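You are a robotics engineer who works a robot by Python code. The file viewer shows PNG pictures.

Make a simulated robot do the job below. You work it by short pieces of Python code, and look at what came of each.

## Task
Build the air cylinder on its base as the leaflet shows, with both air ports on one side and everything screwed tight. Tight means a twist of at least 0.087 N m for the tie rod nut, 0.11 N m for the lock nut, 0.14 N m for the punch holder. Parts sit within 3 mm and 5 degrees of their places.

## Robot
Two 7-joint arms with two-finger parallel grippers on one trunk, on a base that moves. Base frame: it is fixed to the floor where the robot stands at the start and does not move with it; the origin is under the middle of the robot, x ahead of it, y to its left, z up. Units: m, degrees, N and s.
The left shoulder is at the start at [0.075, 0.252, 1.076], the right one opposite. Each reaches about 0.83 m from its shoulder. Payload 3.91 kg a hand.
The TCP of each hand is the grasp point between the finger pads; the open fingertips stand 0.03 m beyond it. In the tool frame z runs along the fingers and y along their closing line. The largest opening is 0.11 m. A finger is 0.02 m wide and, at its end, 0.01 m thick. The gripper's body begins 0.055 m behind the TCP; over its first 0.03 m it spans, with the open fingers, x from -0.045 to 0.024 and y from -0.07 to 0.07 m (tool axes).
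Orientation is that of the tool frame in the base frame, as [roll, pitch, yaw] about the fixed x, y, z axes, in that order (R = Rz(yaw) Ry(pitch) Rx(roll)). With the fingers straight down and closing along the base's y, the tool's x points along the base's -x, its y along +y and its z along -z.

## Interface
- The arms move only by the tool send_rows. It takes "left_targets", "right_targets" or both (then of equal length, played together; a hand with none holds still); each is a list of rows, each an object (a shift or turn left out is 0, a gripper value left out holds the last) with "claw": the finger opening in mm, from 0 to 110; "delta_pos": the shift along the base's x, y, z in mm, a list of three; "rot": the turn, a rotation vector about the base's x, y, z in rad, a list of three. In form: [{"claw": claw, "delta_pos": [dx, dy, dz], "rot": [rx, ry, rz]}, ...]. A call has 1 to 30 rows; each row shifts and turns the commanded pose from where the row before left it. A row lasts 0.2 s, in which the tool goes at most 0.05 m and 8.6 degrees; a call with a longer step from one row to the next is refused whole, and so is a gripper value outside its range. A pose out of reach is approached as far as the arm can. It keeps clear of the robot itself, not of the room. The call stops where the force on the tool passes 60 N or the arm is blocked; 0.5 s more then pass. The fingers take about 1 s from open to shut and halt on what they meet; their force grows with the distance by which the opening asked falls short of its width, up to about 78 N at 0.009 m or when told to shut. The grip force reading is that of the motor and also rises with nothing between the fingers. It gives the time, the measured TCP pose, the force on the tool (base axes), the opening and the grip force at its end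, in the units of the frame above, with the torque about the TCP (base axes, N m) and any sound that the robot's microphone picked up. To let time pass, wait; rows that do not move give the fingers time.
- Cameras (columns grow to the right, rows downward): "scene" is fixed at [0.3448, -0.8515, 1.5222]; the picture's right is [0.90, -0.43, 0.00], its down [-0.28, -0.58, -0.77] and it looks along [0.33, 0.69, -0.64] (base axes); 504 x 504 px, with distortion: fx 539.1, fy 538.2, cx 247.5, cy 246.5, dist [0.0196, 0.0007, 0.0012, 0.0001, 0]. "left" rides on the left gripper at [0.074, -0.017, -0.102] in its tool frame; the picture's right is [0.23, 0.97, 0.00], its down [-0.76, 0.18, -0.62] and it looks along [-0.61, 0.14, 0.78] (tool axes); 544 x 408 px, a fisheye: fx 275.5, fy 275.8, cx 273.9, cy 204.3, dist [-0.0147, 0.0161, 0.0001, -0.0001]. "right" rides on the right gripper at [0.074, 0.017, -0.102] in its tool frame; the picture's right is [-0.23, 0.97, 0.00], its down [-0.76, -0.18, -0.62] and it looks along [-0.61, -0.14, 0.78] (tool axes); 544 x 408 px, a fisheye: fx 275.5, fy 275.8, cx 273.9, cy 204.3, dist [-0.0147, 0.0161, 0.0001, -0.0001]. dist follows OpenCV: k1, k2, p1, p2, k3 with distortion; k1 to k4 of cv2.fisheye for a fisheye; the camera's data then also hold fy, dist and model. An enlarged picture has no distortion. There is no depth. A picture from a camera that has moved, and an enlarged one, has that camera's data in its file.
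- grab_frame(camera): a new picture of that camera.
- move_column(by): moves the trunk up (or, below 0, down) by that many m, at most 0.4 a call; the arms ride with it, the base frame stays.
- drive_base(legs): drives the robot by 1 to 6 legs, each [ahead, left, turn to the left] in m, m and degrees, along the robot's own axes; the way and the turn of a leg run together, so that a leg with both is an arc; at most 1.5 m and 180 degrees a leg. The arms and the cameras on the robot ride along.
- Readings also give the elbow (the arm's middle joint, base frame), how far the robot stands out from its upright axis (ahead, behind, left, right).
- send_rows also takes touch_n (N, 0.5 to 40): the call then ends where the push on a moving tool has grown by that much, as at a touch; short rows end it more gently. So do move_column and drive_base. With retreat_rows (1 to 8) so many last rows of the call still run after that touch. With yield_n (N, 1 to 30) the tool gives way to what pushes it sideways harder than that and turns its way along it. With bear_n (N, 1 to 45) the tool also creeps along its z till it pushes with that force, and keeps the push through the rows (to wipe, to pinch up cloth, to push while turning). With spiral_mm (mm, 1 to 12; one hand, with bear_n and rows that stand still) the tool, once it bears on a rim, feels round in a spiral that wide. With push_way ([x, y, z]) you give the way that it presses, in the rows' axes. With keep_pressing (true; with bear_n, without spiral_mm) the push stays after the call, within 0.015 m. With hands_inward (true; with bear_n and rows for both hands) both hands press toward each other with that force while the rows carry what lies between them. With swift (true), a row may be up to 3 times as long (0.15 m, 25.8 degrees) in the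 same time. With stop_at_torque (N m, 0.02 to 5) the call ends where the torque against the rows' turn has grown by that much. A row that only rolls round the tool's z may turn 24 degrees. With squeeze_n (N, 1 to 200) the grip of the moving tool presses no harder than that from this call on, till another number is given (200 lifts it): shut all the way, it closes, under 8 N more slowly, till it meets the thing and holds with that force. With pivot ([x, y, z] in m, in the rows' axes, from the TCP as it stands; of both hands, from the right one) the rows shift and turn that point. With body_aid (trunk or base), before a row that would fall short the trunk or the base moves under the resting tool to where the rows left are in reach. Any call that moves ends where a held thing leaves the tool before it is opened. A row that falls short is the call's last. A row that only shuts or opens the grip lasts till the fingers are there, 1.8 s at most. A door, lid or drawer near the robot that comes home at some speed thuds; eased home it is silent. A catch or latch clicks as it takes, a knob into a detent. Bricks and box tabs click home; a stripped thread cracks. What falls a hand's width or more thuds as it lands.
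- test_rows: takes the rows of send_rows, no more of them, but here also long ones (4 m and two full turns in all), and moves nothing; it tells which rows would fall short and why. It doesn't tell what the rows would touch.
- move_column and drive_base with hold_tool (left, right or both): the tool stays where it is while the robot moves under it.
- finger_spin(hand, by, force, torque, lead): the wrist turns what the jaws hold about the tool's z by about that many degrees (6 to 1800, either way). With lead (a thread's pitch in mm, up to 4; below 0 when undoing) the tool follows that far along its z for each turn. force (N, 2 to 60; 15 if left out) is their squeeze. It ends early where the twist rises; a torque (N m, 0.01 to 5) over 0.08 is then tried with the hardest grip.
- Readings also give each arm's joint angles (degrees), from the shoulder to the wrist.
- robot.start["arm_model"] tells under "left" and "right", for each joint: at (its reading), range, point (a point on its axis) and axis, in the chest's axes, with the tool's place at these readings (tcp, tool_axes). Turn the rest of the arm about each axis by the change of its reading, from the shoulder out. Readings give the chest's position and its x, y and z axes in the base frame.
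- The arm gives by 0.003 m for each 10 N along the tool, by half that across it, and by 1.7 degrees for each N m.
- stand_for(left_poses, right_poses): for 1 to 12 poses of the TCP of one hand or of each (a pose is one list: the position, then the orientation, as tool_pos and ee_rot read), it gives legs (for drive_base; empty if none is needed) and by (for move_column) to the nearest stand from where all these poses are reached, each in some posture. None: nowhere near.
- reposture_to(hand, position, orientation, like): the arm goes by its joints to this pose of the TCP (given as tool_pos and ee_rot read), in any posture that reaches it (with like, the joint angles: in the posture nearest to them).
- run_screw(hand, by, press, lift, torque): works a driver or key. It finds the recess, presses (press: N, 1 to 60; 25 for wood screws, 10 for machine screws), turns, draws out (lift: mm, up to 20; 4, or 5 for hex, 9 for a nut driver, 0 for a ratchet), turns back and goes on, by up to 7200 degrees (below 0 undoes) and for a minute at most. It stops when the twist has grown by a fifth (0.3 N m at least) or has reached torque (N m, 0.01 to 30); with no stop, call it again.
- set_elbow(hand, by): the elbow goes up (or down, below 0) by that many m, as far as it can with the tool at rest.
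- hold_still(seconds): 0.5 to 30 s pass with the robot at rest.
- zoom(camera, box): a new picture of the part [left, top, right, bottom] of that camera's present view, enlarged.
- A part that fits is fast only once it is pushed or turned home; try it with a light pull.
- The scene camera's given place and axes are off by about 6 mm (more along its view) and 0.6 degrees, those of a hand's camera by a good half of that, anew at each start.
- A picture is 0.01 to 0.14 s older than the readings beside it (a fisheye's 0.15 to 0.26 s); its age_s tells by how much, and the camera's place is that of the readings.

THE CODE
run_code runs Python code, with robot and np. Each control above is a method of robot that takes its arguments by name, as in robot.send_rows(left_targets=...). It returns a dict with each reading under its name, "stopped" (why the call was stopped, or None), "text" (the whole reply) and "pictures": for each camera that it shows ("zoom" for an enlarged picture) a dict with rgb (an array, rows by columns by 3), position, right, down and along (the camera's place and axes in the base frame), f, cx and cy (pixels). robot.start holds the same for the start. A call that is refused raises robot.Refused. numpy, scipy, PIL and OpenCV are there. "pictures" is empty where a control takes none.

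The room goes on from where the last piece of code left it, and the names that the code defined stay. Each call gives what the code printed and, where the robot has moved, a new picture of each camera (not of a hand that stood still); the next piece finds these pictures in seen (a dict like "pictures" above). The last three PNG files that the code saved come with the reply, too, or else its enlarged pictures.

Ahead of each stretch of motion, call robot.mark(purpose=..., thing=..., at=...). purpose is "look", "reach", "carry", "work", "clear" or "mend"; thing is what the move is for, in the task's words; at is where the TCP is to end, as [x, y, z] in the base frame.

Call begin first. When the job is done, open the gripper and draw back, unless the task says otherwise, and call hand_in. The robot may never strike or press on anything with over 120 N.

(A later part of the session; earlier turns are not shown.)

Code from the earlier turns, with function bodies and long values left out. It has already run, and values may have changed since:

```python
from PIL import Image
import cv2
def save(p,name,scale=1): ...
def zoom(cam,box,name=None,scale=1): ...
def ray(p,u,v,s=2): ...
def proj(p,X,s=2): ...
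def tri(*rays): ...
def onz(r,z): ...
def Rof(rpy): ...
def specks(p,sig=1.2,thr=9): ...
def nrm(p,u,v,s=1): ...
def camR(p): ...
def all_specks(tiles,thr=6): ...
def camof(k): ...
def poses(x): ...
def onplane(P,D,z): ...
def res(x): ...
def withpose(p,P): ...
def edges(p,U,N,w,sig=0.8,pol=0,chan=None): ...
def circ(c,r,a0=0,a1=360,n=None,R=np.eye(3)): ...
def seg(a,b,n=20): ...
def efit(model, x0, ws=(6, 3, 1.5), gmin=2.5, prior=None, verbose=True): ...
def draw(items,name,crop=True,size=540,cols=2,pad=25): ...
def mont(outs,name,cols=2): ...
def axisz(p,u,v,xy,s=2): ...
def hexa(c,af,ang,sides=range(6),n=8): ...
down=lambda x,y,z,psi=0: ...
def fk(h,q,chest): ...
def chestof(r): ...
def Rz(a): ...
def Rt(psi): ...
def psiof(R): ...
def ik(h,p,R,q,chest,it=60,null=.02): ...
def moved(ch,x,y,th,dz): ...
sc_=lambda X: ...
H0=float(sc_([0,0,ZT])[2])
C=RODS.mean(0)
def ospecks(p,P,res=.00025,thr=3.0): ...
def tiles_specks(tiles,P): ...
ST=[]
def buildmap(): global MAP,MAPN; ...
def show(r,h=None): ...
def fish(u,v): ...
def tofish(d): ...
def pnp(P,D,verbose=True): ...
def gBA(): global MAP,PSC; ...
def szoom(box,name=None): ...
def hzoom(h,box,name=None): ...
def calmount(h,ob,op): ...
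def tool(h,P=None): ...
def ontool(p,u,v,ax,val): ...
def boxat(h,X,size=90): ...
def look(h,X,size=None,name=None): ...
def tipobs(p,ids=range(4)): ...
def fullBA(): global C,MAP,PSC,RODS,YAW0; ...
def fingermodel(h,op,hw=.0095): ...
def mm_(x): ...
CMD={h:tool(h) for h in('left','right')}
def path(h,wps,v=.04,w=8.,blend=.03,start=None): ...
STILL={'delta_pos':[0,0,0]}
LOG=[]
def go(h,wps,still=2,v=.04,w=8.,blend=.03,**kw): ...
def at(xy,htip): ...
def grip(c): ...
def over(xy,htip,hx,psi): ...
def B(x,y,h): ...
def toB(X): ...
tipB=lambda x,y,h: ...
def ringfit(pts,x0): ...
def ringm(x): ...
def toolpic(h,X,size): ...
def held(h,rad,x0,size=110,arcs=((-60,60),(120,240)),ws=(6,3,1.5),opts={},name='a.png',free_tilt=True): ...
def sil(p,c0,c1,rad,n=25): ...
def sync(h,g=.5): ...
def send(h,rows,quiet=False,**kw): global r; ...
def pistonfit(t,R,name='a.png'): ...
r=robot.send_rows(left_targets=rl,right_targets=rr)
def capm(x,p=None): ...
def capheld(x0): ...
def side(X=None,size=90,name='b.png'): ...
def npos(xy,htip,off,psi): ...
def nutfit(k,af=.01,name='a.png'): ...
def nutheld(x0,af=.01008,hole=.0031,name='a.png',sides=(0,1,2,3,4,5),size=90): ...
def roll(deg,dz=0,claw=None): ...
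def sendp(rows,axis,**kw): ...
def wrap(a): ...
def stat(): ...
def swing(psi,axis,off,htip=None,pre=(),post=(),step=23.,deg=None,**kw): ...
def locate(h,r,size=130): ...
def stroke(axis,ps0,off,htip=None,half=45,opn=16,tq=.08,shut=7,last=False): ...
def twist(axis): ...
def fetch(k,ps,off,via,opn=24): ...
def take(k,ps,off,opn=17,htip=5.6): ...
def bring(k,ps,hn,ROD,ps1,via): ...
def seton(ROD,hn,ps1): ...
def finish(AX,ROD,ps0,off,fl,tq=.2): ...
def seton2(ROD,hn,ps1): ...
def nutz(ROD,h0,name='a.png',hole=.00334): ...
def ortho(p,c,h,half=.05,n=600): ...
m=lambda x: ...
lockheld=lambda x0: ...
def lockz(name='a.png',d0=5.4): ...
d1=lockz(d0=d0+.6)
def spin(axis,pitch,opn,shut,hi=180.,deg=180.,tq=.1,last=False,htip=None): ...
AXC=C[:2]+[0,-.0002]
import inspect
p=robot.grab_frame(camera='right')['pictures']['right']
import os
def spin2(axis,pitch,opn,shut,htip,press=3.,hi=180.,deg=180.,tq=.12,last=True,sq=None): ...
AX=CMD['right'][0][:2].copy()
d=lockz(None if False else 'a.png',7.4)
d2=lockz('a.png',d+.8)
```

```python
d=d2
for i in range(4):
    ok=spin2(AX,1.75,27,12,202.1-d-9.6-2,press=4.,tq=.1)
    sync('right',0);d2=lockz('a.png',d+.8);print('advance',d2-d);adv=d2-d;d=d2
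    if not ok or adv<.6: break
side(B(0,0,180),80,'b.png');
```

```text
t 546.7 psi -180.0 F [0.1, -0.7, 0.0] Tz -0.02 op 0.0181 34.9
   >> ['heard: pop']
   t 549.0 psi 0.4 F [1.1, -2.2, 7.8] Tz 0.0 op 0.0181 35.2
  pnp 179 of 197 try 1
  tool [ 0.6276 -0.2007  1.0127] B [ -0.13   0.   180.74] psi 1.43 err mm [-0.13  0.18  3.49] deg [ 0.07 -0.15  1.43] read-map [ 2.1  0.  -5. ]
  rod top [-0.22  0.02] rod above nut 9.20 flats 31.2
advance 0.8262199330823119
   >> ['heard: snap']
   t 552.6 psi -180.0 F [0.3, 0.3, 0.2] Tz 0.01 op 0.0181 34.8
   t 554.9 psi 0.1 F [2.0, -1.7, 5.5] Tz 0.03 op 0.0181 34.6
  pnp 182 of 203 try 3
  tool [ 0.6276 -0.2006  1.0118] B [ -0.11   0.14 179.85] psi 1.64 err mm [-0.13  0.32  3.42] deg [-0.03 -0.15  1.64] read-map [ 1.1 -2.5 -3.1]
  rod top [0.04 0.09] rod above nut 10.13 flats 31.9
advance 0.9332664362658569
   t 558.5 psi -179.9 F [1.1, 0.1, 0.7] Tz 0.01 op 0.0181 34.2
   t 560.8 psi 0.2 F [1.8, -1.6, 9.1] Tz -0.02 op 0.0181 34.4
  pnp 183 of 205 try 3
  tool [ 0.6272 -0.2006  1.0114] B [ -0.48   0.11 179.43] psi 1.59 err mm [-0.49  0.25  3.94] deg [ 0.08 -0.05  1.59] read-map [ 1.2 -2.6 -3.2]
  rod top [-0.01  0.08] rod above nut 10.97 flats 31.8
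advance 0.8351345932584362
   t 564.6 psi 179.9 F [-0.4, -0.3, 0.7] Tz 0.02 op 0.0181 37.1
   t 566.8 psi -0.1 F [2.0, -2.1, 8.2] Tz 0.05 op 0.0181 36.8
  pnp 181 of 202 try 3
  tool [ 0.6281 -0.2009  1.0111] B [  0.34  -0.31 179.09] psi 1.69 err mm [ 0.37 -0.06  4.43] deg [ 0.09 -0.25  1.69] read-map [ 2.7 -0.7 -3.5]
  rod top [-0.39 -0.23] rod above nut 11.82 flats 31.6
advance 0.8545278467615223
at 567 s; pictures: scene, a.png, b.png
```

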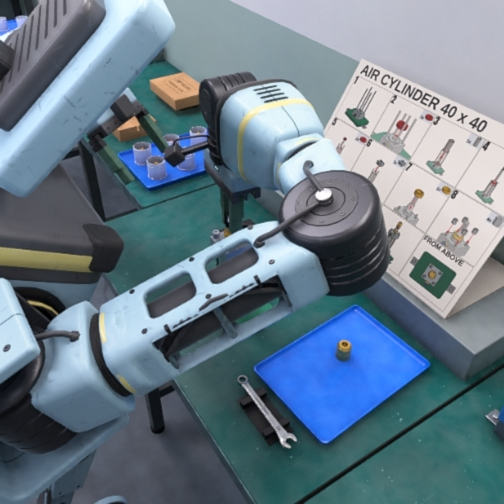

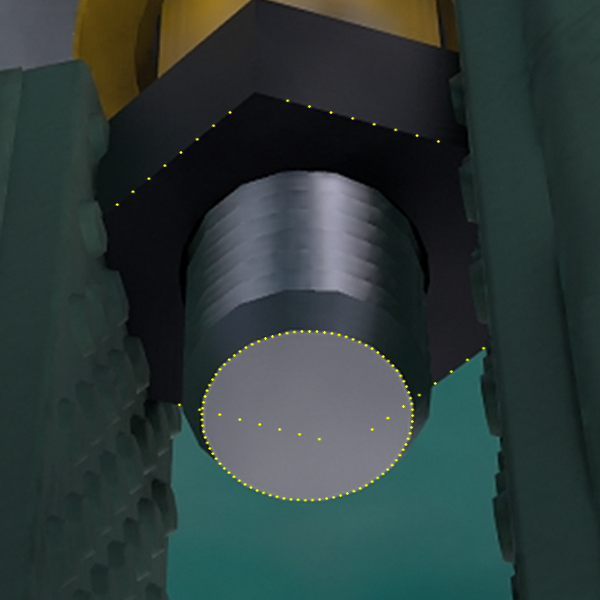

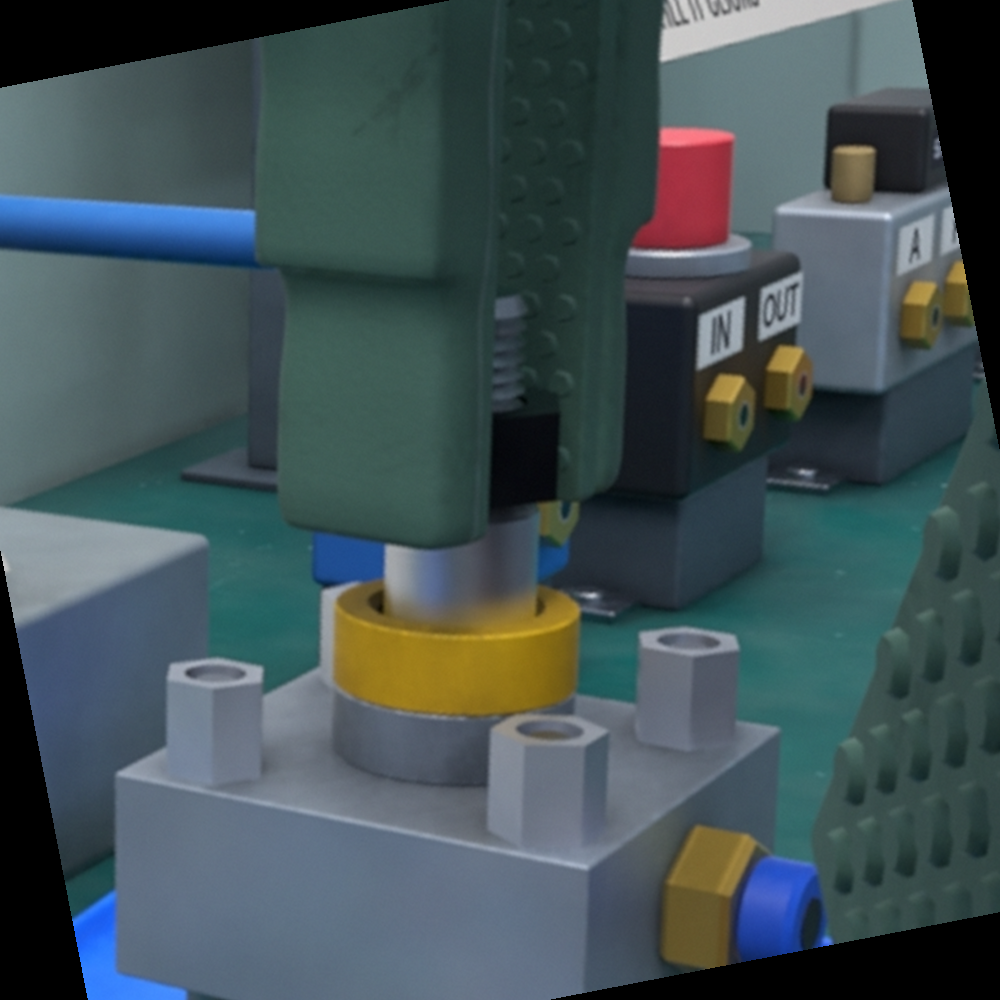

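```python
for l in LOG:
    if 'heard' in l['text']:
        print(l['time'],[x for x in l['text'].split('\n') if 'heard' in x],l['right_tool_pos'],l['right_contact_force'],l['right_opening'])
print(len(LOG))
p=side(B(0,0,165),70,'b.png')
m=lambda x:[(p,circ(B(x[0],x[1],x[2]),.013),{})]
x=efit(m,[0,0,167],ws=(8,4,2),gmin=.8,verbose=False,prior=lambda x:np.array(x[:2])*3);print(x)
draw(m(x),'a.png',size=800,pad=150)
print(sorted(os.listdir('pics'))[-20:])
```

```text
14.2 ['heard: thud'] [0.6345, -0.4761, 0.9795] [0.4, -0.4, 0.2] 0.1098
116.7 ['heard: snap'] [0.6295, -0.2015, 0.9882] [-0.2, -0.9, 1.2] 0.0253
549.0 ['heard: pop'] [0.6297, -0.2007, 1.0077] [1.1, -2.2, 7.8] 0.0181
552.6 ['heard: snap'] [0.6283, -0.2013, 1.0094] [0.3, 0.3, 0.2] 0.0181
240
[  0.2132  -0.0056 167.5568]
['991_zoom.json', '991_zoom.png', '992_zoom.json', '992_zoom.png', '993_zoom.json', '993_zoom.png', '994_zoom.json', '994_zoom.png', '995_zoom.json', '995_zoom.png', '996_zoom.json', '996_zoom.png', '997_zoom.json', '997_zoom.png', '998_left.json', '998_left.png', '998_right.json', '998_right.png', '998_scene.json', '998_scene.png']
at 567 s; pictures: b.png, a.png
```

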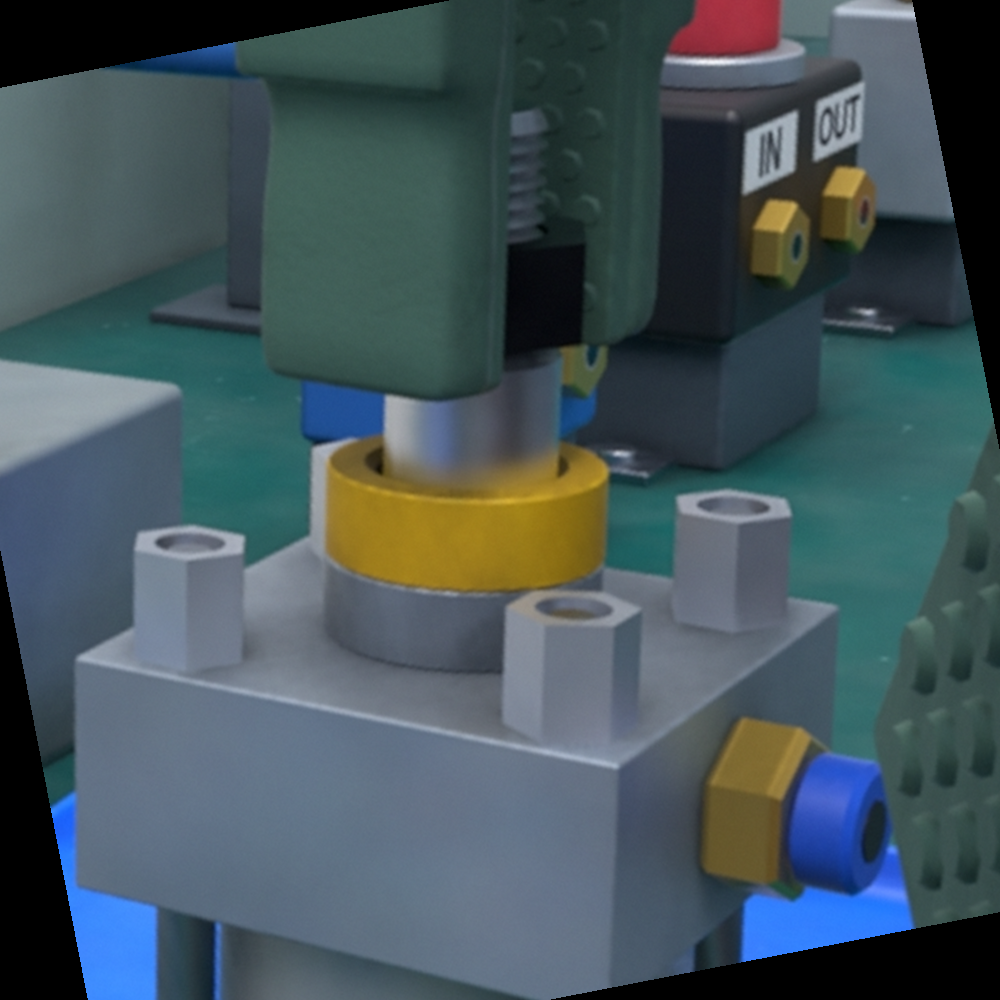

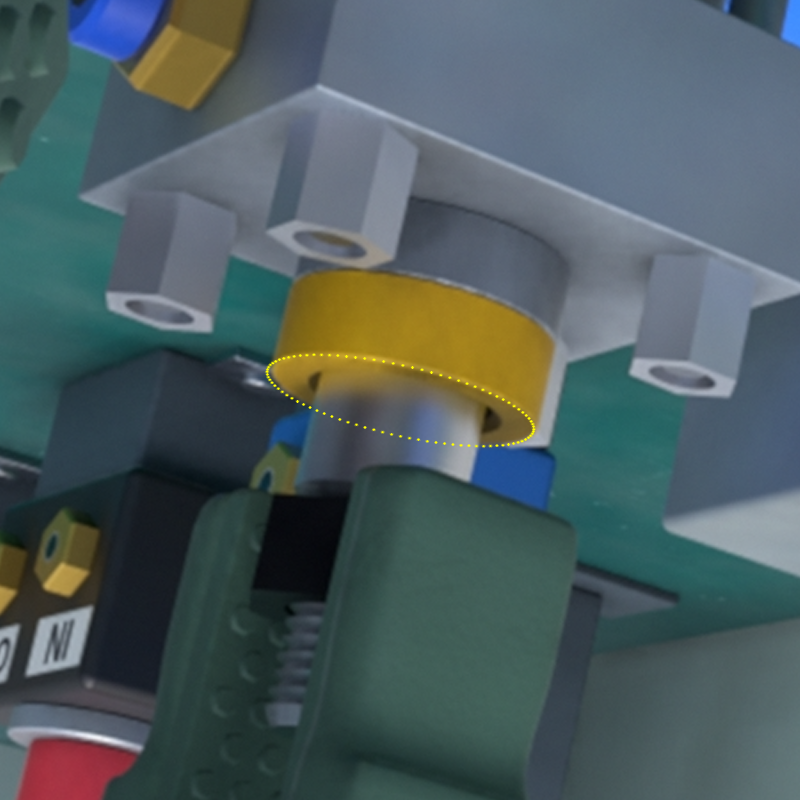

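```python
import json,glob
fs=sorted(glob.glob('pics/*_zoom.json'),key=lambda f:int(os.path.basename(f).split('_')[0]))
for f in fs[-22:]:
    j=json.load(open(f));print(f,{k:(np.round(v,4).tolist() if isinstance(v,list) else v) for k,v in j.items() if k in('position','f','time','along','age_s')})
for l in LOG:
    if 108<l['time']<128: print(l['time'],l['right_tool_pos'],l['right_contact_force'],l['right_opening'],l['right_grip_force'],l['stopped'])
```

```text
pics/1354_zoom.json {'position': [0.5531, -0.1836, 1.1077], 'along': [0.611, -0.1387, -0.7793], 'f': 619.6, 'age_s': 0.229}
pics/1355_zoom.json {'position': [0.5531, -0.1836, 1.1077], 'along': [0.611, -0.1387, -0.7793], 'f': 1620.1, 'age_s': 0.229}
pics/1359_zoom.json {'position': [0.5546, -0.1844, 1.1092], 'along': [0.6095, -0.1373, -0.7808], 'f': 294.6, 'age_s': 0.232}
pics/1360_zoom.json {'position': [0.5546, -0.1844, 1.1092], 'along': [0.6095, -0.1373, -0.7808], 'f': 734.0, 'age_s': 0.232}
pics/1361_zoom.json {'position': [0.5546, -0.1844, 1.1092], 'along': [0.6095, -0.1373, -0.7808], 'f': 738.6, 'age_s': 0.232}
pics/1362_zoom.json {'position': [0.5546, -0.1844, 1.1092], 'along': [0.6095, -0.1373, -0.7808], 'f': 294.5, 'age_s': 0.232}
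pics/1363_zoom.json {'position': [0.5546, -0.1844, 1.1092], 'along': [0.6095, -0.1373, -0.7808], 'f': 617.0, 'age_s': 0.232}
pics/1364_zoom.json {'position': [0.5546, -0.1844, 1.1092], 'along': [0.6095, -0.1373, -0.7808], 'f': 1038.4, 'age_s': 0.232}
pics/1365_zoom.json {'position': [0.5546, -0.1844, 1.1092], 'along': [0.6095, -0.1373, -0.7808], 'f': 1037.4, 'age_s': 0.232}
pics/1366_zoom.json {'position': [0.5546, -0.1844, 1.1092], 'along': [0.6095, -0.1373, -0.7808], 'f': 619.6, 'age_s': 0.232}
pics/1367_zoom.json {'position': [0.5546, -0.1844, 1.1092], 'along': [0.6095, -0.1373, -0.7808], 'f': 1620.1, 'age_s': 0.232}
pics/1371_zoom.json {'position': [0.5548, -0.1828, 1.1082], 'along': [0.6078, -0.1443, -0.7809], 'f': 294.6, 'age_s': 0.234}
pics/1372_zoom.json {'position': [0.5548, -0.1828, 1.1082], 'along': [0.6078, -0.1443, -0.7809], 'f': 734.0, 'age_s': 0.234}
pics/1373_zoom.json {'position': [0.5548, -0.1828, 1.1082], 'along': [0.6078, -0.1443, -0.7809], 'f': 738.6, 'age_s': 0.234}
pics/1374_zoom.json {'position': [0.5548, -0.1828, 1.1082], 'along': [0.6078, -0.1443, -0.7809], 'f': 294.5, 'age_s': 0.234}
pics/1375_zoom.json {'position': [0.5548, -0.1828, 1.1082], 'along': [0.6078, -0.1443, -0.7809], 'f': 617.0, 'age_s': 0.234}
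pics/1376_zoom.json {'position': [0.5548, -0.1828, 1.1082], 'along': [0.6078, -0.1443, -0.7809], 'f': 1038.4, 'age_s': 0.234}
pics/1377_zoom.json {'position': [0.5548, -0.1828, 1.1082], 'along': [0.6078, -0.1443, -0.7809], 'f': 1037.4, 'age_s': 0.234}
pics/1378_zoom.json {'position': [0.5548, -0.1828, 1.1082], 'along': [0.6078, -0.1443, -0.7809], 'f': 619.6, 'age_s': 0.234}
pics/1379_zoom.json {'position': [0.5548, -0.1828, 1.1082], 'along': [0.6078, -0.1443, -0.7809], 'f': 1620.1, 'age_s': 0.234}
pics/1380_zoom.json {'position': [0.4502, 0.0922, 1.0615], 'along': [0.7304, -0.6393, -0.2407], 'f': 1662.0, 'age_s': 0.238}
pics/1382_zoom.json {'position': [0.4502, 0.0922, 1.0615], 'along': [0.7304, -0.6393, -0.2407], 'f': 1905.7, 'age_s': 0.238}
109.1 [0.6881, -0.3994, 0.8336] [0.3, 0.3, 2.9] 0.0253 20.8 None
110.3 [0.6861, -0.3995, 0.8739] [0.2, 0.2, -0.4] 0.0253 21.1 None
113.8 [0.6282, -0.2012, 1.0374] [-0.2, -0.3, -0.9] 0.0253 20.7 None
116.7 [0.6295, -0.2015, 0.9882] [-0.2, -0.9, 1.2] 0.0253 21.5 None
117.8 [0.6294, -0.2015, 0.9882] [-0.3, -0.9, 7.0] 0.0253 20.8 None
118.9 [0.6292, -0.2022, 0.9897] [0.5, -0.4, -1.4] 0.0253 20.9 None
120.2 [0.6294, -0.2016, 0.988] [-0.7, 0.6, 0.5] 0.0358 0.0 None
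123.7 [0.7069, -0.4607, 0.8487] [-1.7, 0.0, 0.5] 0.0239 0.1 None
126.3 [0.7064, -0.4602, 0.8353] [1.1, 0.6, 0.4] 0.0095 13.8 None
127.4 [0.7053, -0.458, 0.8788] [-0.1, 0.4, 1.5] 0.0095 13.8 None
at 567 s; pictures: none, as the robot has not moved
```

```python
L=[]
for f in fs:
    j=json.load(open(f))
    if abs(j['position'][1]-.0922)<.01 and j['f']>1000: L.append((f,j))
for f,j in L[-8:]: print(f,j['f'],j['cx'],j['cy'],j['position'])
def common(f,j,ref):
    im=np.array(Image.open(f.replace('.json','.png')).convert('RGB'));s=ref['f']/j['f']*2
    M=np.array([[s,0,2*ref['cx']-s*j['cx']],[0,s,2*ref['cy']-s*j['cy']]])
    h,w=np.array(Image.open(L[-1][0].replace('.json','.png'))).shape[:2]
    return cv2.warpAffine(im,M,(2*w,2*h),flags=cv2.INTER_CUBIC)
ims=[common(f,j,L[-1][1]) for f,j in L[-4:]]
print(ims[0].shape)
cr=[np.array(Image.fromarray(i).rotate(191,Image.BICUBIC))[ims[0].shape[0]//2-170:ims[0].shape[0]//2+190,ims[0].shape[1]//2-230:ims[0].shape[1]//2+190] for i in ims]
Image.fromarray(np.vstack([np.hstack(cr[:2]),np.hstack(cr[2:])])).resize((1260,1080),Image.LANCZOS).save('a.png')
```

```text
pics/1103_zoom.json 1469.8 720.8 403.8 [0.4494, 0.0929, 1.0616]
pics/1258_zoom.json 1471.7 742.4 315.4 [0.4503, 0.0924, 1.0614]
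pics/1271_zoom.json 1471.7 742.4 315.4 [0.4502, 0.0923, 1.0614]
pics/1286_zoom.json 1471.7 742.4 315.4 [0.4504, 0.0922, 1.0614]
pics/1304_zoom.json 1471.7 742.4 315.4 [0.4502, 0.0923, 1.0615]
pics/1307_zoom.json 1190.1 656.3 327.7 [0.4502, 0.0923, 1.0615]
pics/1380_zoom.json 1662.0 792.4 346.8 [0.4502, 0.0922, 1.0615]
pics/1382_zoom.json 1905.7 843.1 438.9 [0.4502, 0.0922, 1.0615]
(1088, 1088, 3)
at 567 s; pictures: a.png
```

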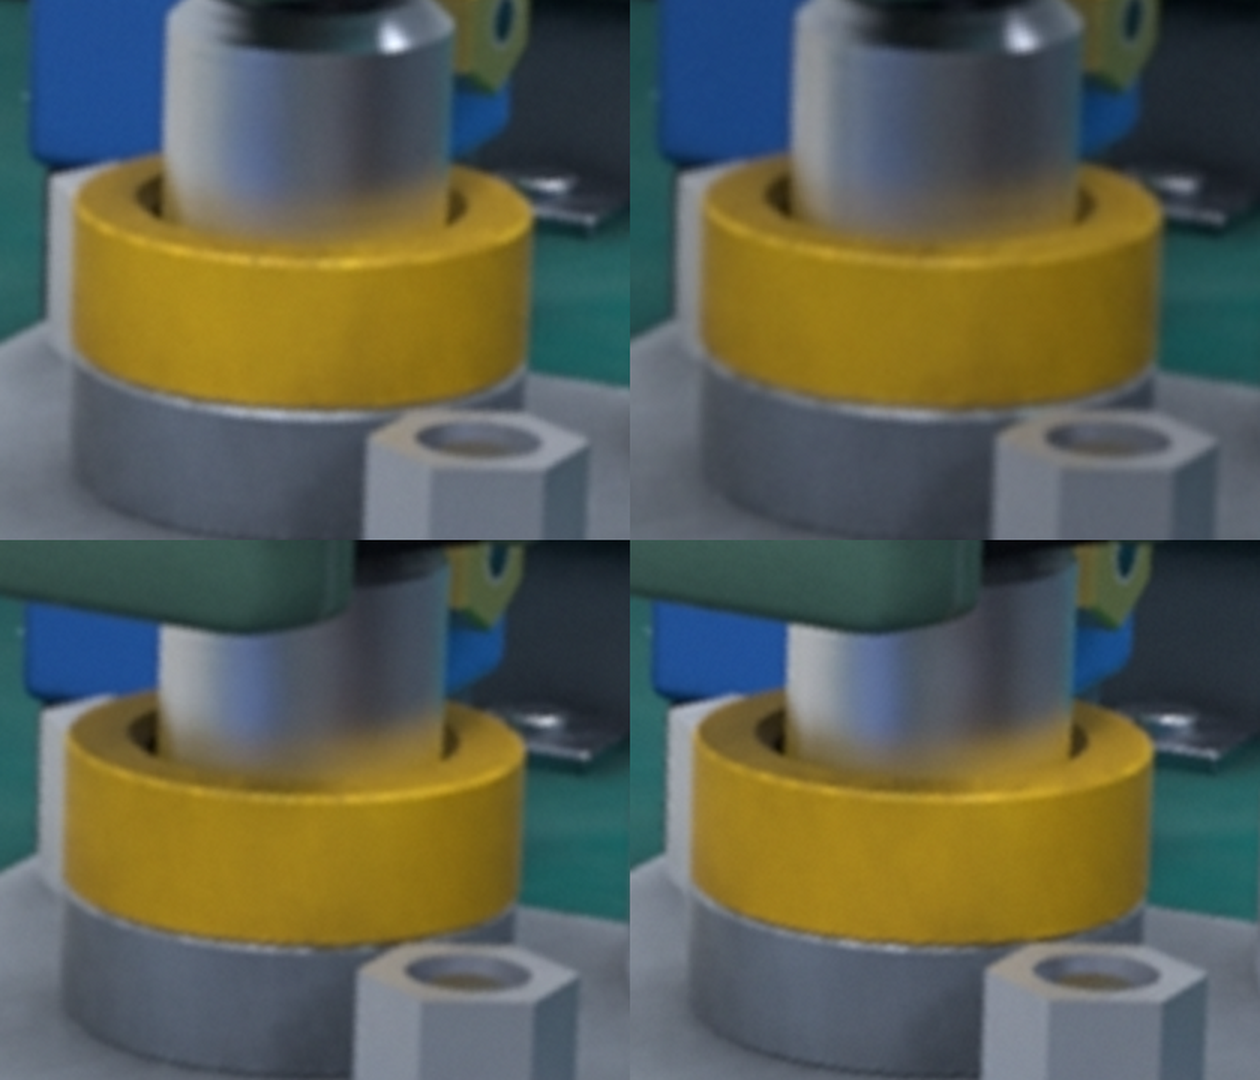

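```python
AX=AX+np.array([.00015,-.00015])
def regrip(axis,opn,shut,htip,hi=180.,**kw):
    ps=psiof(CMD['right'][1]);a=(hi-ps)%360;n=int(np.ceil(a/23));p0=CMD['right'][0]
    d=(np.array([axis[0],axis[1],H0+.03+htip/1000])-p0)*1000/n
    sendp([grip(opn)]+[{'delta_pos':[float(v) for v in d],'rot':[0,0,float(np.radians(a/n))]}]*n+[grip(shut)],p0,quiet=True,**kw);stat()
def turn(rows,**kw):
    sendp(rows,CMD['right'][0],quiet=True,**kw);stat();return not r['stopped']
robot.mark(purpose='work',thing='lock nut',at=list(at(AX,178)))
regrip(AX,27,9,178.7,squeeze_n=70)
ok=turn([roll(0,-4)]*3+[roll(-15,-.07)]*4,stop_at_torque=.2)
for i in range(3):
    if not ok or abs(r['right_ft_torque'][2])>.1: break
    ok=turn([roll(-3,-.015)]*10,stop_at_torque=.2)
sync('right',0);d2=lockz('a.png',d+.5);show(r,'right')
```

```text
t 570.4 psi -179.9 F [-0.2, 0.1, -0.6] Tz 0.01 op 0.0179 61.6
   t 572.2 psi 120.4 F [0.2, 0.3, 22.6] Tz 0.01 op 0.0179 61.0
   t 575.8 psi 90.4 F [1.5, -2.1, 23.1] Tz 0.15 op 0.0179 60.7
  pnp 103 of 123 try 0
  tool [ 0.627  -0.2008  1.0095] B [ -0.72   0.01 177.57] psi 91.43 err mm [-0.87  0.26 11.3 ] deg [ 0.02 -0.47  1.43] read-map [ 1.9 -1.  -3.5]
  rod top [-0.58  0.04] rod above nut 12.26 flats 2.1
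right t 575.8 [0.6289, -0.2018, 1.006] [-179.8, 0.1, -89.6] F [1.5, -2.1, 23.1] T [-0.02, -0.07, 0.15] op 0.0179 60.7 q [136.3, 18.5, -85.9, 102.9, 105.5, -95.2, 2.6]
at 576 s; pictures: scene, right, a.png
```

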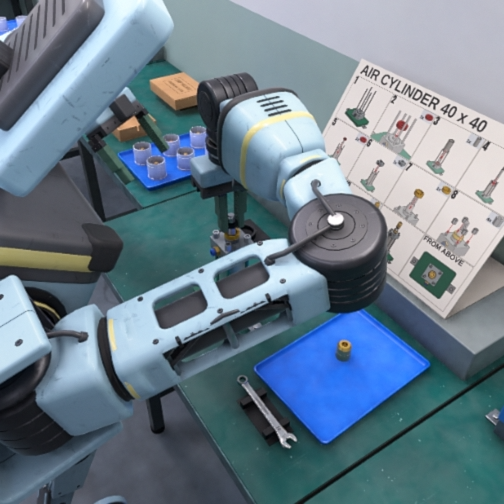

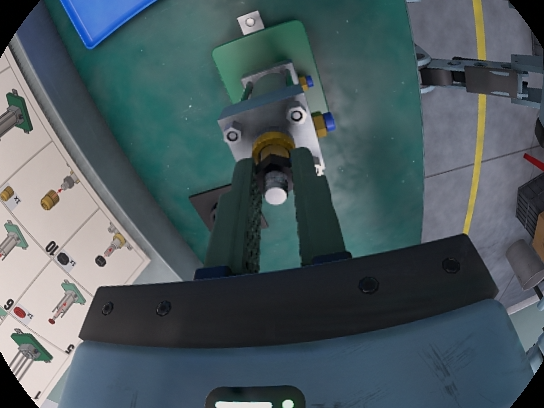

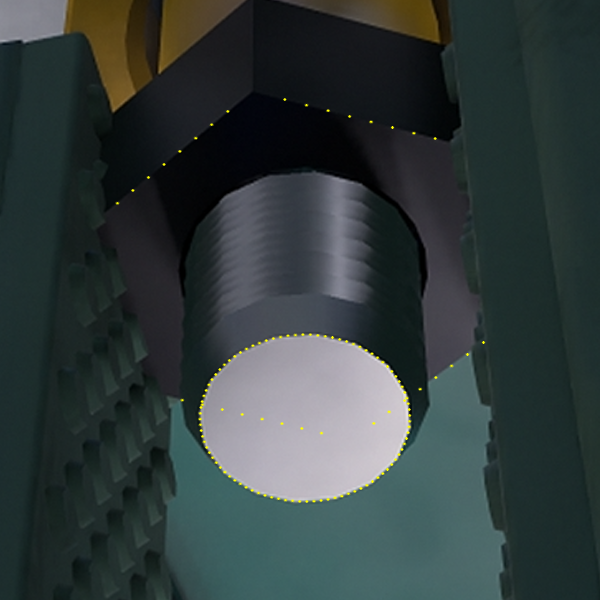

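```python
turn([roll(-1.5,-.3)]*7,stop_at_torque=.2)
sync('right',0);d2=lockz('a.png',d+.5);show(r,'right')
side(B(0,0,175),70,'b.png');
```

```text
t 577.4 psi 80.3 F [1.1, -2.9, 26.9] Tz 0.18 op 0.0179 61.2
  pnp 110 of 139 try 5
  tool [ 0.6274 -0.2007  1.0094] B [ -0.32   0.08 177.42] psi 82.09 err mm [-0.48  0.39 13.25] deg [-0.01 -0.22  2.59] read-map [ 1.7 -1.  -3.6]
  rod top [-0.23  0.12] rod above nut 12.32 flats 52.9
right t 577.4 [0.6291, -0.2017, 1.0058] [-179.6, 0.0, -99.7] F [1.1, -2.9, 26.9] T [-0.03, 0.08, 0.18] op 0.0179 61.2 q [136.7, 18.5, -86.5, 102.9, 105.7, -94.9, 12.6]
at 577 s; pictures: scene, right, a.png, b.png
```

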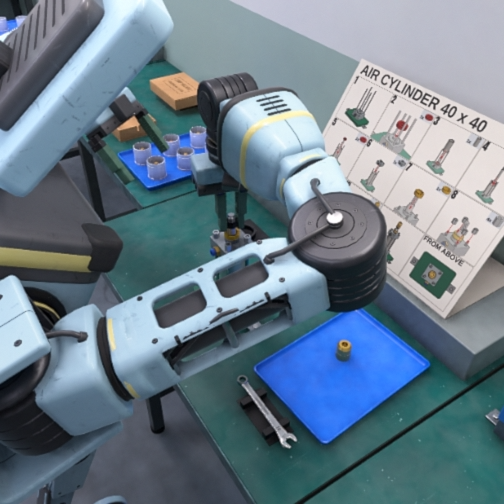

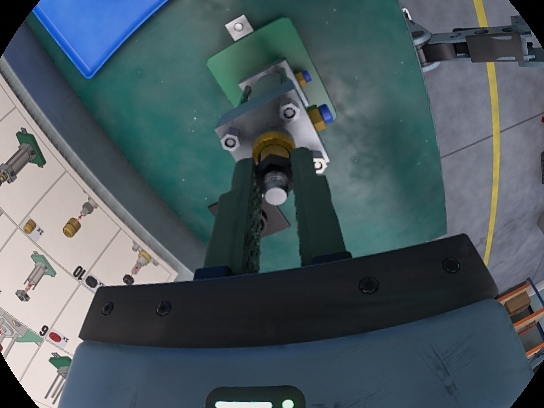

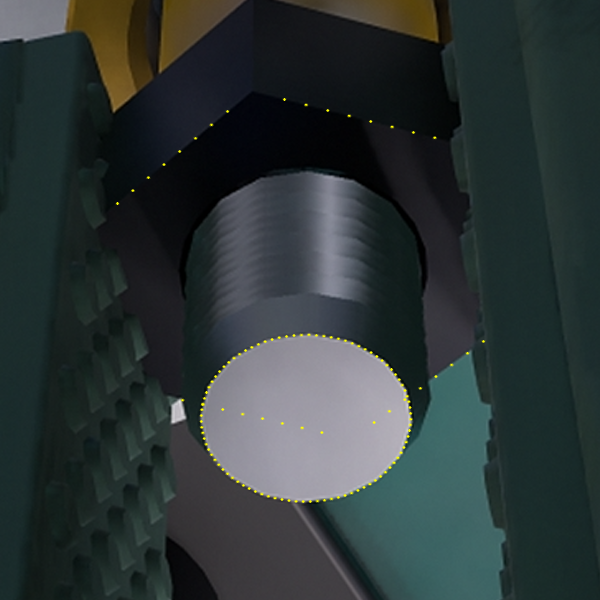

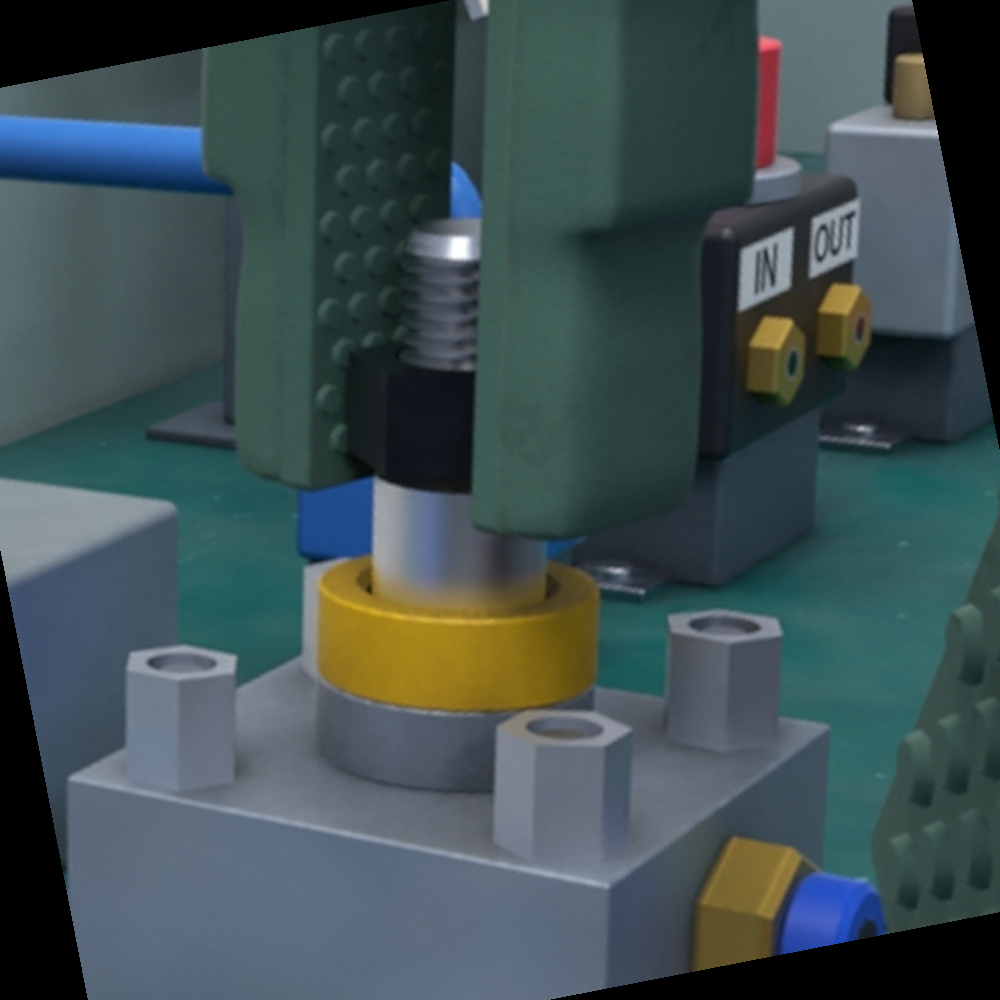

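```python
def zfiles(): return sorted(glob.glob('pics/*_zoom.json'),key=lambda f:int(os.path.basename(f).split('_')[0]))
Z=[(f,json.load(open(f))) for f in zfiles()[-140:]]
Z=[(f,j) for f,j in Z if 1600<j['f']<1640 and j['position'][1]<0]
print([(f,j['f'],j['cx'],j['cy']) for f,j in Z])
ims=[np.array(Image.open(f.replace('.json','.png')).convert('RGB')) for f,j in Z[-4:]]
print(ims[0].shape)
n=ims[0].shape[0]
cr=[cv2.resize(np.clip((i[n//2-110:n//2+130,n//2-120:n//2+120]/255.)**.55*300,0,255).astype(np.uint8),(600,600),interpolation=cv2.INTER_CUBIC) for i in ims]
Image.fromarray(np.vstack([np.hstack(cr[:2]),np.hstack(cr[2:])])).save('a.png')
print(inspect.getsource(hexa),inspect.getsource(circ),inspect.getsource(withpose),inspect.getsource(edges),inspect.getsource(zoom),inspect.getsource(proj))
```

```text
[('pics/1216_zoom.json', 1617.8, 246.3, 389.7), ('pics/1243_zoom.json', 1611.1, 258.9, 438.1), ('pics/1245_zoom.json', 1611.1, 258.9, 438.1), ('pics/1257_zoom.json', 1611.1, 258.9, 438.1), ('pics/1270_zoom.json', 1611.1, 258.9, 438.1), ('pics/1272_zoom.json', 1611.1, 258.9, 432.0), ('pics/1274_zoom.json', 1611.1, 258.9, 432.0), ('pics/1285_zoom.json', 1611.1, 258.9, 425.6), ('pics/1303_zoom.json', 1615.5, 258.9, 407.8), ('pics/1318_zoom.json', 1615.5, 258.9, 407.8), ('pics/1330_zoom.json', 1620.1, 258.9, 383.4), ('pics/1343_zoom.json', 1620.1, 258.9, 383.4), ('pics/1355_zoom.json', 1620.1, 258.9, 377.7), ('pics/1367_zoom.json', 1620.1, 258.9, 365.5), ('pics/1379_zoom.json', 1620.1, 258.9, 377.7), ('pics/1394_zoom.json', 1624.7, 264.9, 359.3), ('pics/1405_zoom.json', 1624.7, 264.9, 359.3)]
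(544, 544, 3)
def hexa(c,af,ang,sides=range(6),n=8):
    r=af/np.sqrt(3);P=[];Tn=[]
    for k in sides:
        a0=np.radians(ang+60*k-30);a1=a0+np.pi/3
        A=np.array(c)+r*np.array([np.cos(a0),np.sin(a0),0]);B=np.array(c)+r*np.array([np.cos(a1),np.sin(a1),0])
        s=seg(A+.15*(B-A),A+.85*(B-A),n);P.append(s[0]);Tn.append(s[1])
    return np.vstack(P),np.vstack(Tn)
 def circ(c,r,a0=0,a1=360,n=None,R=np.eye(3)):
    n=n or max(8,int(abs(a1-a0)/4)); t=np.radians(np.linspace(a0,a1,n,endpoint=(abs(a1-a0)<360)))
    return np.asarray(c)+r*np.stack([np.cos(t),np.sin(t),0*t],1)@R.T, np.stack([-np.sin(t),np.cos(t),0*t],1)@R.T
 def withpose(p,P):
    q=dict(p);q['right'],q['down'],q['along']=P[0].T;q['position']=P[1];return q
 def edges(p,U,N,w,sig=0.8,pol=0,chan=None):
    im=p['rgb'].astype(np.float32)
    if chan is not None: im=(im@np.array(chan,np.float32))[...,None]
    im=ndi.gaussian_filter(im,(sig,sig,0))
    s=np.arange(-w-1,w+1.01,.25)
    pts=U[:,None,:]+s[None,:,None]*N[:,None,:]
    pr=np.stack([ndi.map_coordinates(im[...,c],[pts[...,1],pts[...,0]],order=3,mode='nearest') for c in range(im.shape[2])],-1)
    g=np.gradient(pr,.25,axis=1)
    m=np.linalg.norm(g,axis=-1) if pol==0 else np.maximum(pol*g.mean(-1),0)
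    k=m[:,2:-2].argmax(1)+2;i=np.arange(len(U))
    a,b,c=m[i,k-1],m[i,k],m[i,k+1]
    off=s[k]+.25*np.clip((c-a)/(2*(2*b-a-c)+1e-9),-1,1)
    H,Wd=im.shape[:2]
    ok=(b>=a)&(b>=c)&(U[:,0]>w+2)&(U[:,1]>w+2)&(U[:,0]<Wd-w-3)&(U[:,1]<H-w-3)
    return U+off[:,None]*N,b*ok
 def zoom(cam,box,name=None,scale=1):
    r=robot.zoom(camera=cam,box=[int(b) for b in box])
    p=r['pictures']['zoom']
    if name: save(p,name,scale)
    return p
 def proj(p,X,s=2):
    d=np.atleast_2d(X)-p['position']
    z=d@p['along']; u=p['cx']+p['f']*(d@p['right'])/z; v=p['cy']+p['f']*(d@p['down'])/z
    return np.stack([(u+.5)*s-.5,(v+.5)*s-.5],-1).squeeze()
at 577 s; pictures: a.png
```

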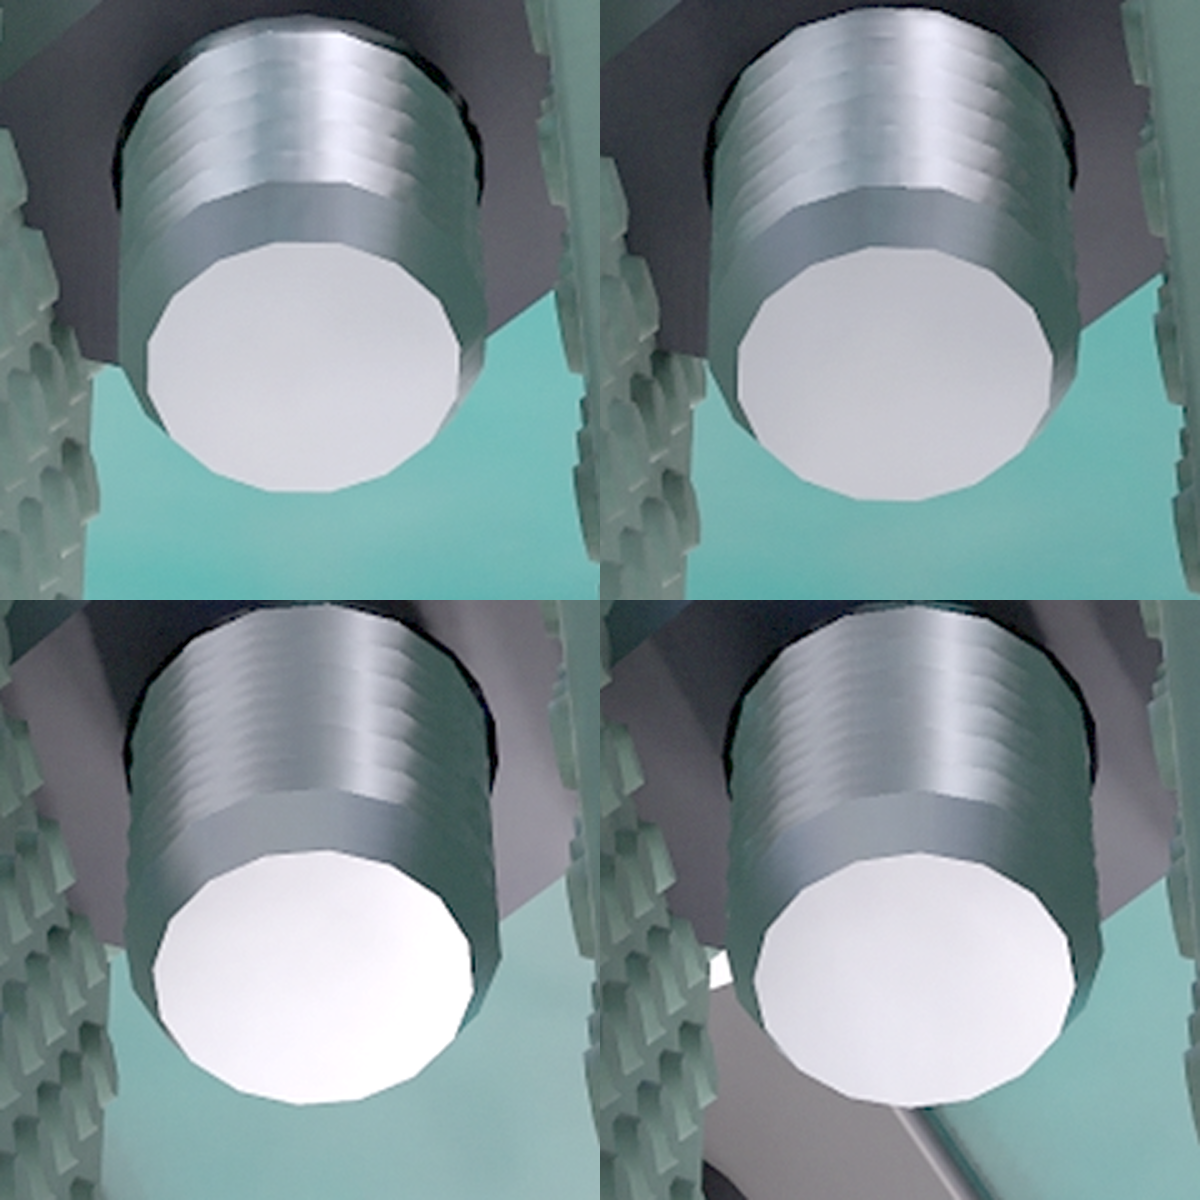

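```python
def facet(p,t,hh=.2021,rad=.00497,N=16):
    m1=lambda x:[(p,circ([x[0],x[1],H0+hh],x[2],n=360),{})]
    x=efit(m1,[t[0],t[1],rad],ws=(10,5,3,2.5),gmin=.8,verbose=False,prior=lambda x:(x[2]-rad)*1e4)
    e,_,ok=efit.E[0];D=np.stack([(e[:,0]-p['cx'])/p['f'],(e[:,1]-p['cy'])/p['f'],np.ones(len(e))],1)@np.array([p['right'],p['down'],p['along']])
    X=p['position']+D*((H0+hh-p['position'][2])/D[:,2])[:,None];v=X[:,:2]-x[:2];a=np.arctan2(v[:,1],v[:,0]);rr=np.hypot(*v.T)
    A=np.stack([np.ones_like(a)]+[f(k*a) for k in (1,2,3,4,N) for f in (np.cos,np.sin)],1)
    ok=ok&(abs(rr-x[2])<.0002);c=np.linalg.lstsq(A[ok],rr[ok],rcond=None)[0]
    return np.degrees(np.arctan2(c[-1],c[-2]))/N%(360/N),np.hypot(c[-1],c[-2])*1000
SR=[s for s in ST if s['cam']=='right']
for (f,j),s in zip(Z[-8:],SR[-8:]):
    q=dict(j);q['rgb']=np.array(Image.open(f.replace('.json','.png')).convert('RGB'));q=withpose(q,s['P']);t,R=tool('right',s['P'])
    print(f,s['r']['time'],round(psiof(R),2),np.round(facet(q,t),3))
```

```text
pics/1318_zoom.json 537.4 0.93 [2.189 0.039]
pics/1330_zoom.json 543.1 1.4 [1.107 0.036]
pics/1343_zoom.json 549.0 1.43 [0.154 0.038]
pics/1355_zoom.json 554.9 1.64 [22.102  0.037]
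pics/1367_zoom.json 560.8 1.59 [21.332  0.037]
pics/1379_zoom.json 566.8 1.69 [20.228  0.038]
pics/1394_zoom.json 575.8 91.43 [5.873 0.037]
pics/1405_zoom.json 577.4 82.09 [0.107 0.036]
at 577 s; pictures: none, as the robot has not moved
```

```python
turn([roll(-.5,-2.5)]*2+[roll(-2,-.1)]*7,stop_at_torque=.25)
t,R=sync('right',0);d2=lockz('a.png',d+.5);show(r,'right');print(facet(look('right',B(0,0,197),90),t))
side(B(0,0,175),70,'b.png');
print(toB(CMD['right'][0]-[0,0,.03]))
```

```text
t 579.5 psi 65.2 F [2.7, -2.5, 31.8] Tz 0.15 op 0.0179 61.4
  pnp 96 of 115 try 3
  tool [ 0.6276 -0.2005  1.0056] B [ -0.09   0.21 173.59] psi 66.93 err mm [-0.26  0.55 15.12] deg [ 0.06 -0.41  2.43] read-map [ 0.7 -0.2 -3.6]
  rod top [-0.02  0.08] rod above nut 12.34 flats 37.8
right t 579.5 [0.6283, -0.2007, 1.002] [-179.8, 0.4, -114.8] F [2.7, -2.5, 31.8] T [-0.02, 0.03, 0.15] op 0.0179 61.4 q [137.7, 18.8, -88.1, 103.2, 106.2, -93.0, 27.3]
(np.float64(15.338370659232368), np.float64(0.038932885145859734))
[  0.1039  -0.3663 158.47  ]
at 579 s; pictures: scene, right, a.png, b.png
```

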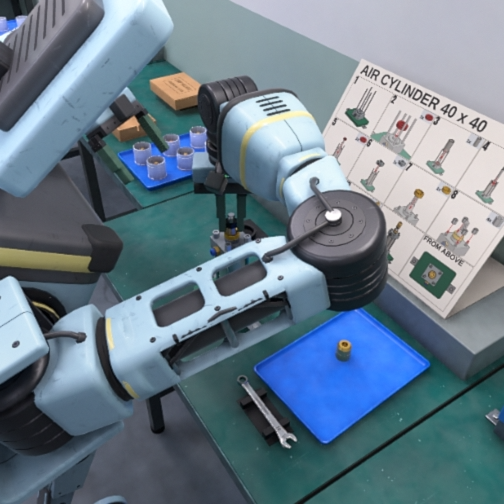

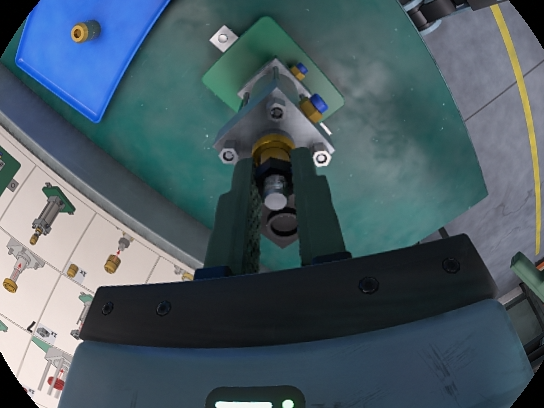

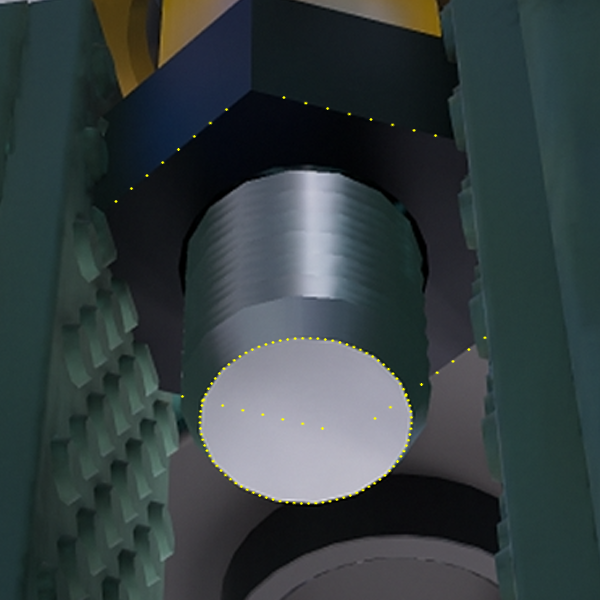

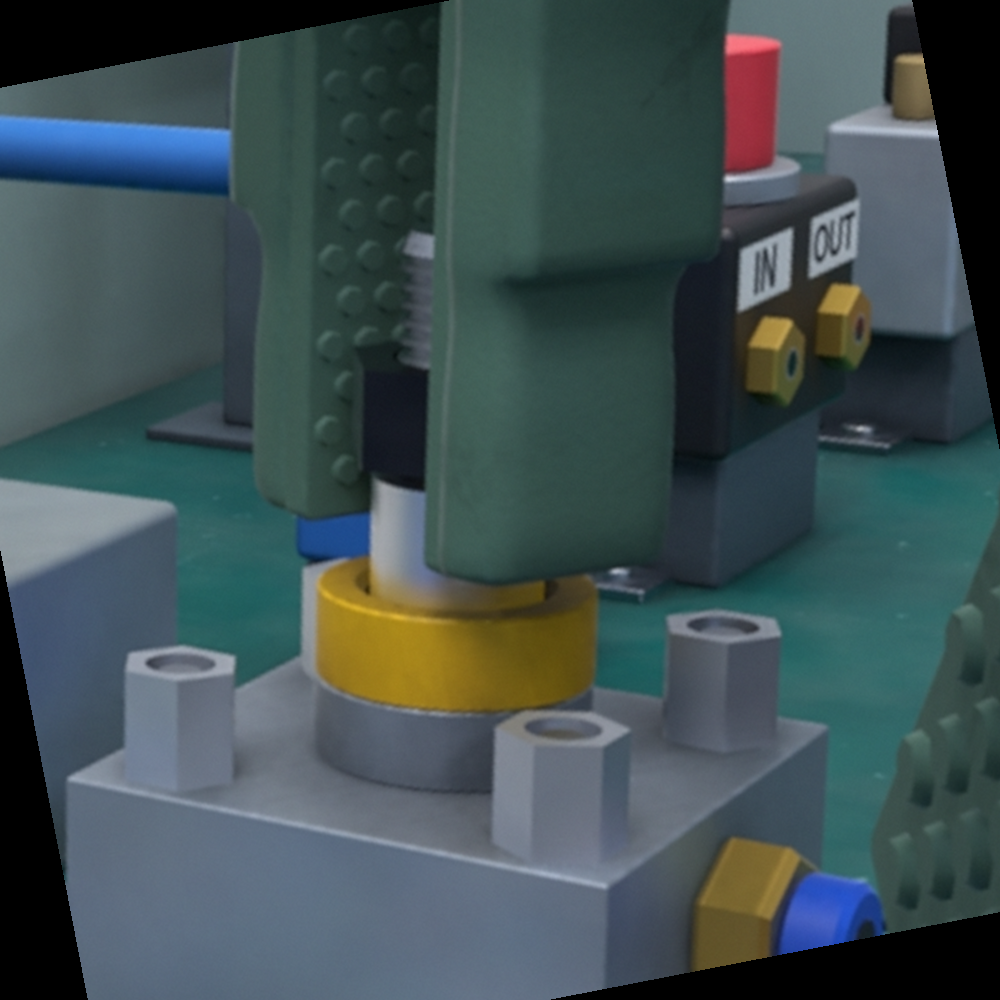

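```python
def sidefit(name='b.png'):
    p=look('left',B(0,0,178),80)
    m=lambda x:[(p,circ(B(x[0],x[1],x[2]),.013),{})]
    x=efit(m,[0,0,167.5],ws=(6,3,2),gmin=.8,verbose=False,prior=lambda x:np.array(x[:2])*3);print('ring top',x.round(2))
    if name: Image.fromarray(p['rgb']).resize((1000,1000),Image.LANCZOS).rotate(191,Image.BICUBIC).save(name)
    return p
P_a=sidefit('a.png')
robot.mark(purpose='clear',thing='lock nut',at=list(at(AX,173)))
turn([roll(0,5),roll(0,5),roll(0,4.3),grip(35)])
t,R=sync('right',0);d2=lockz(None or 'c.png',12.3)
P_b=sidefit('b.png')
```

```text
ring top [  0.96  -0.04 166.76]
   t 580.5 psi 64.6 F [-0.1, -0.3, -0.5] Tz 0.01 op 0.0347 0.2
  pnp 101 of 123 try 0
  tool [ 0.6274 -0.2011  1.0051] B [ -0.39  -0.35 173.1 ] psi 64.82 err mm [-0.49 -0.04  0.33] deg [-0.17 -0.09  0.32] read-map [ 0.6 -0.2 -4. ]
  rod top [-0.11 -0.38] rod above nut 12.30 flats 35.5
ring top [  0.99   0.02 166.66]
at 581 s; pictures: scene, right, a.png, c.png, b.png
```

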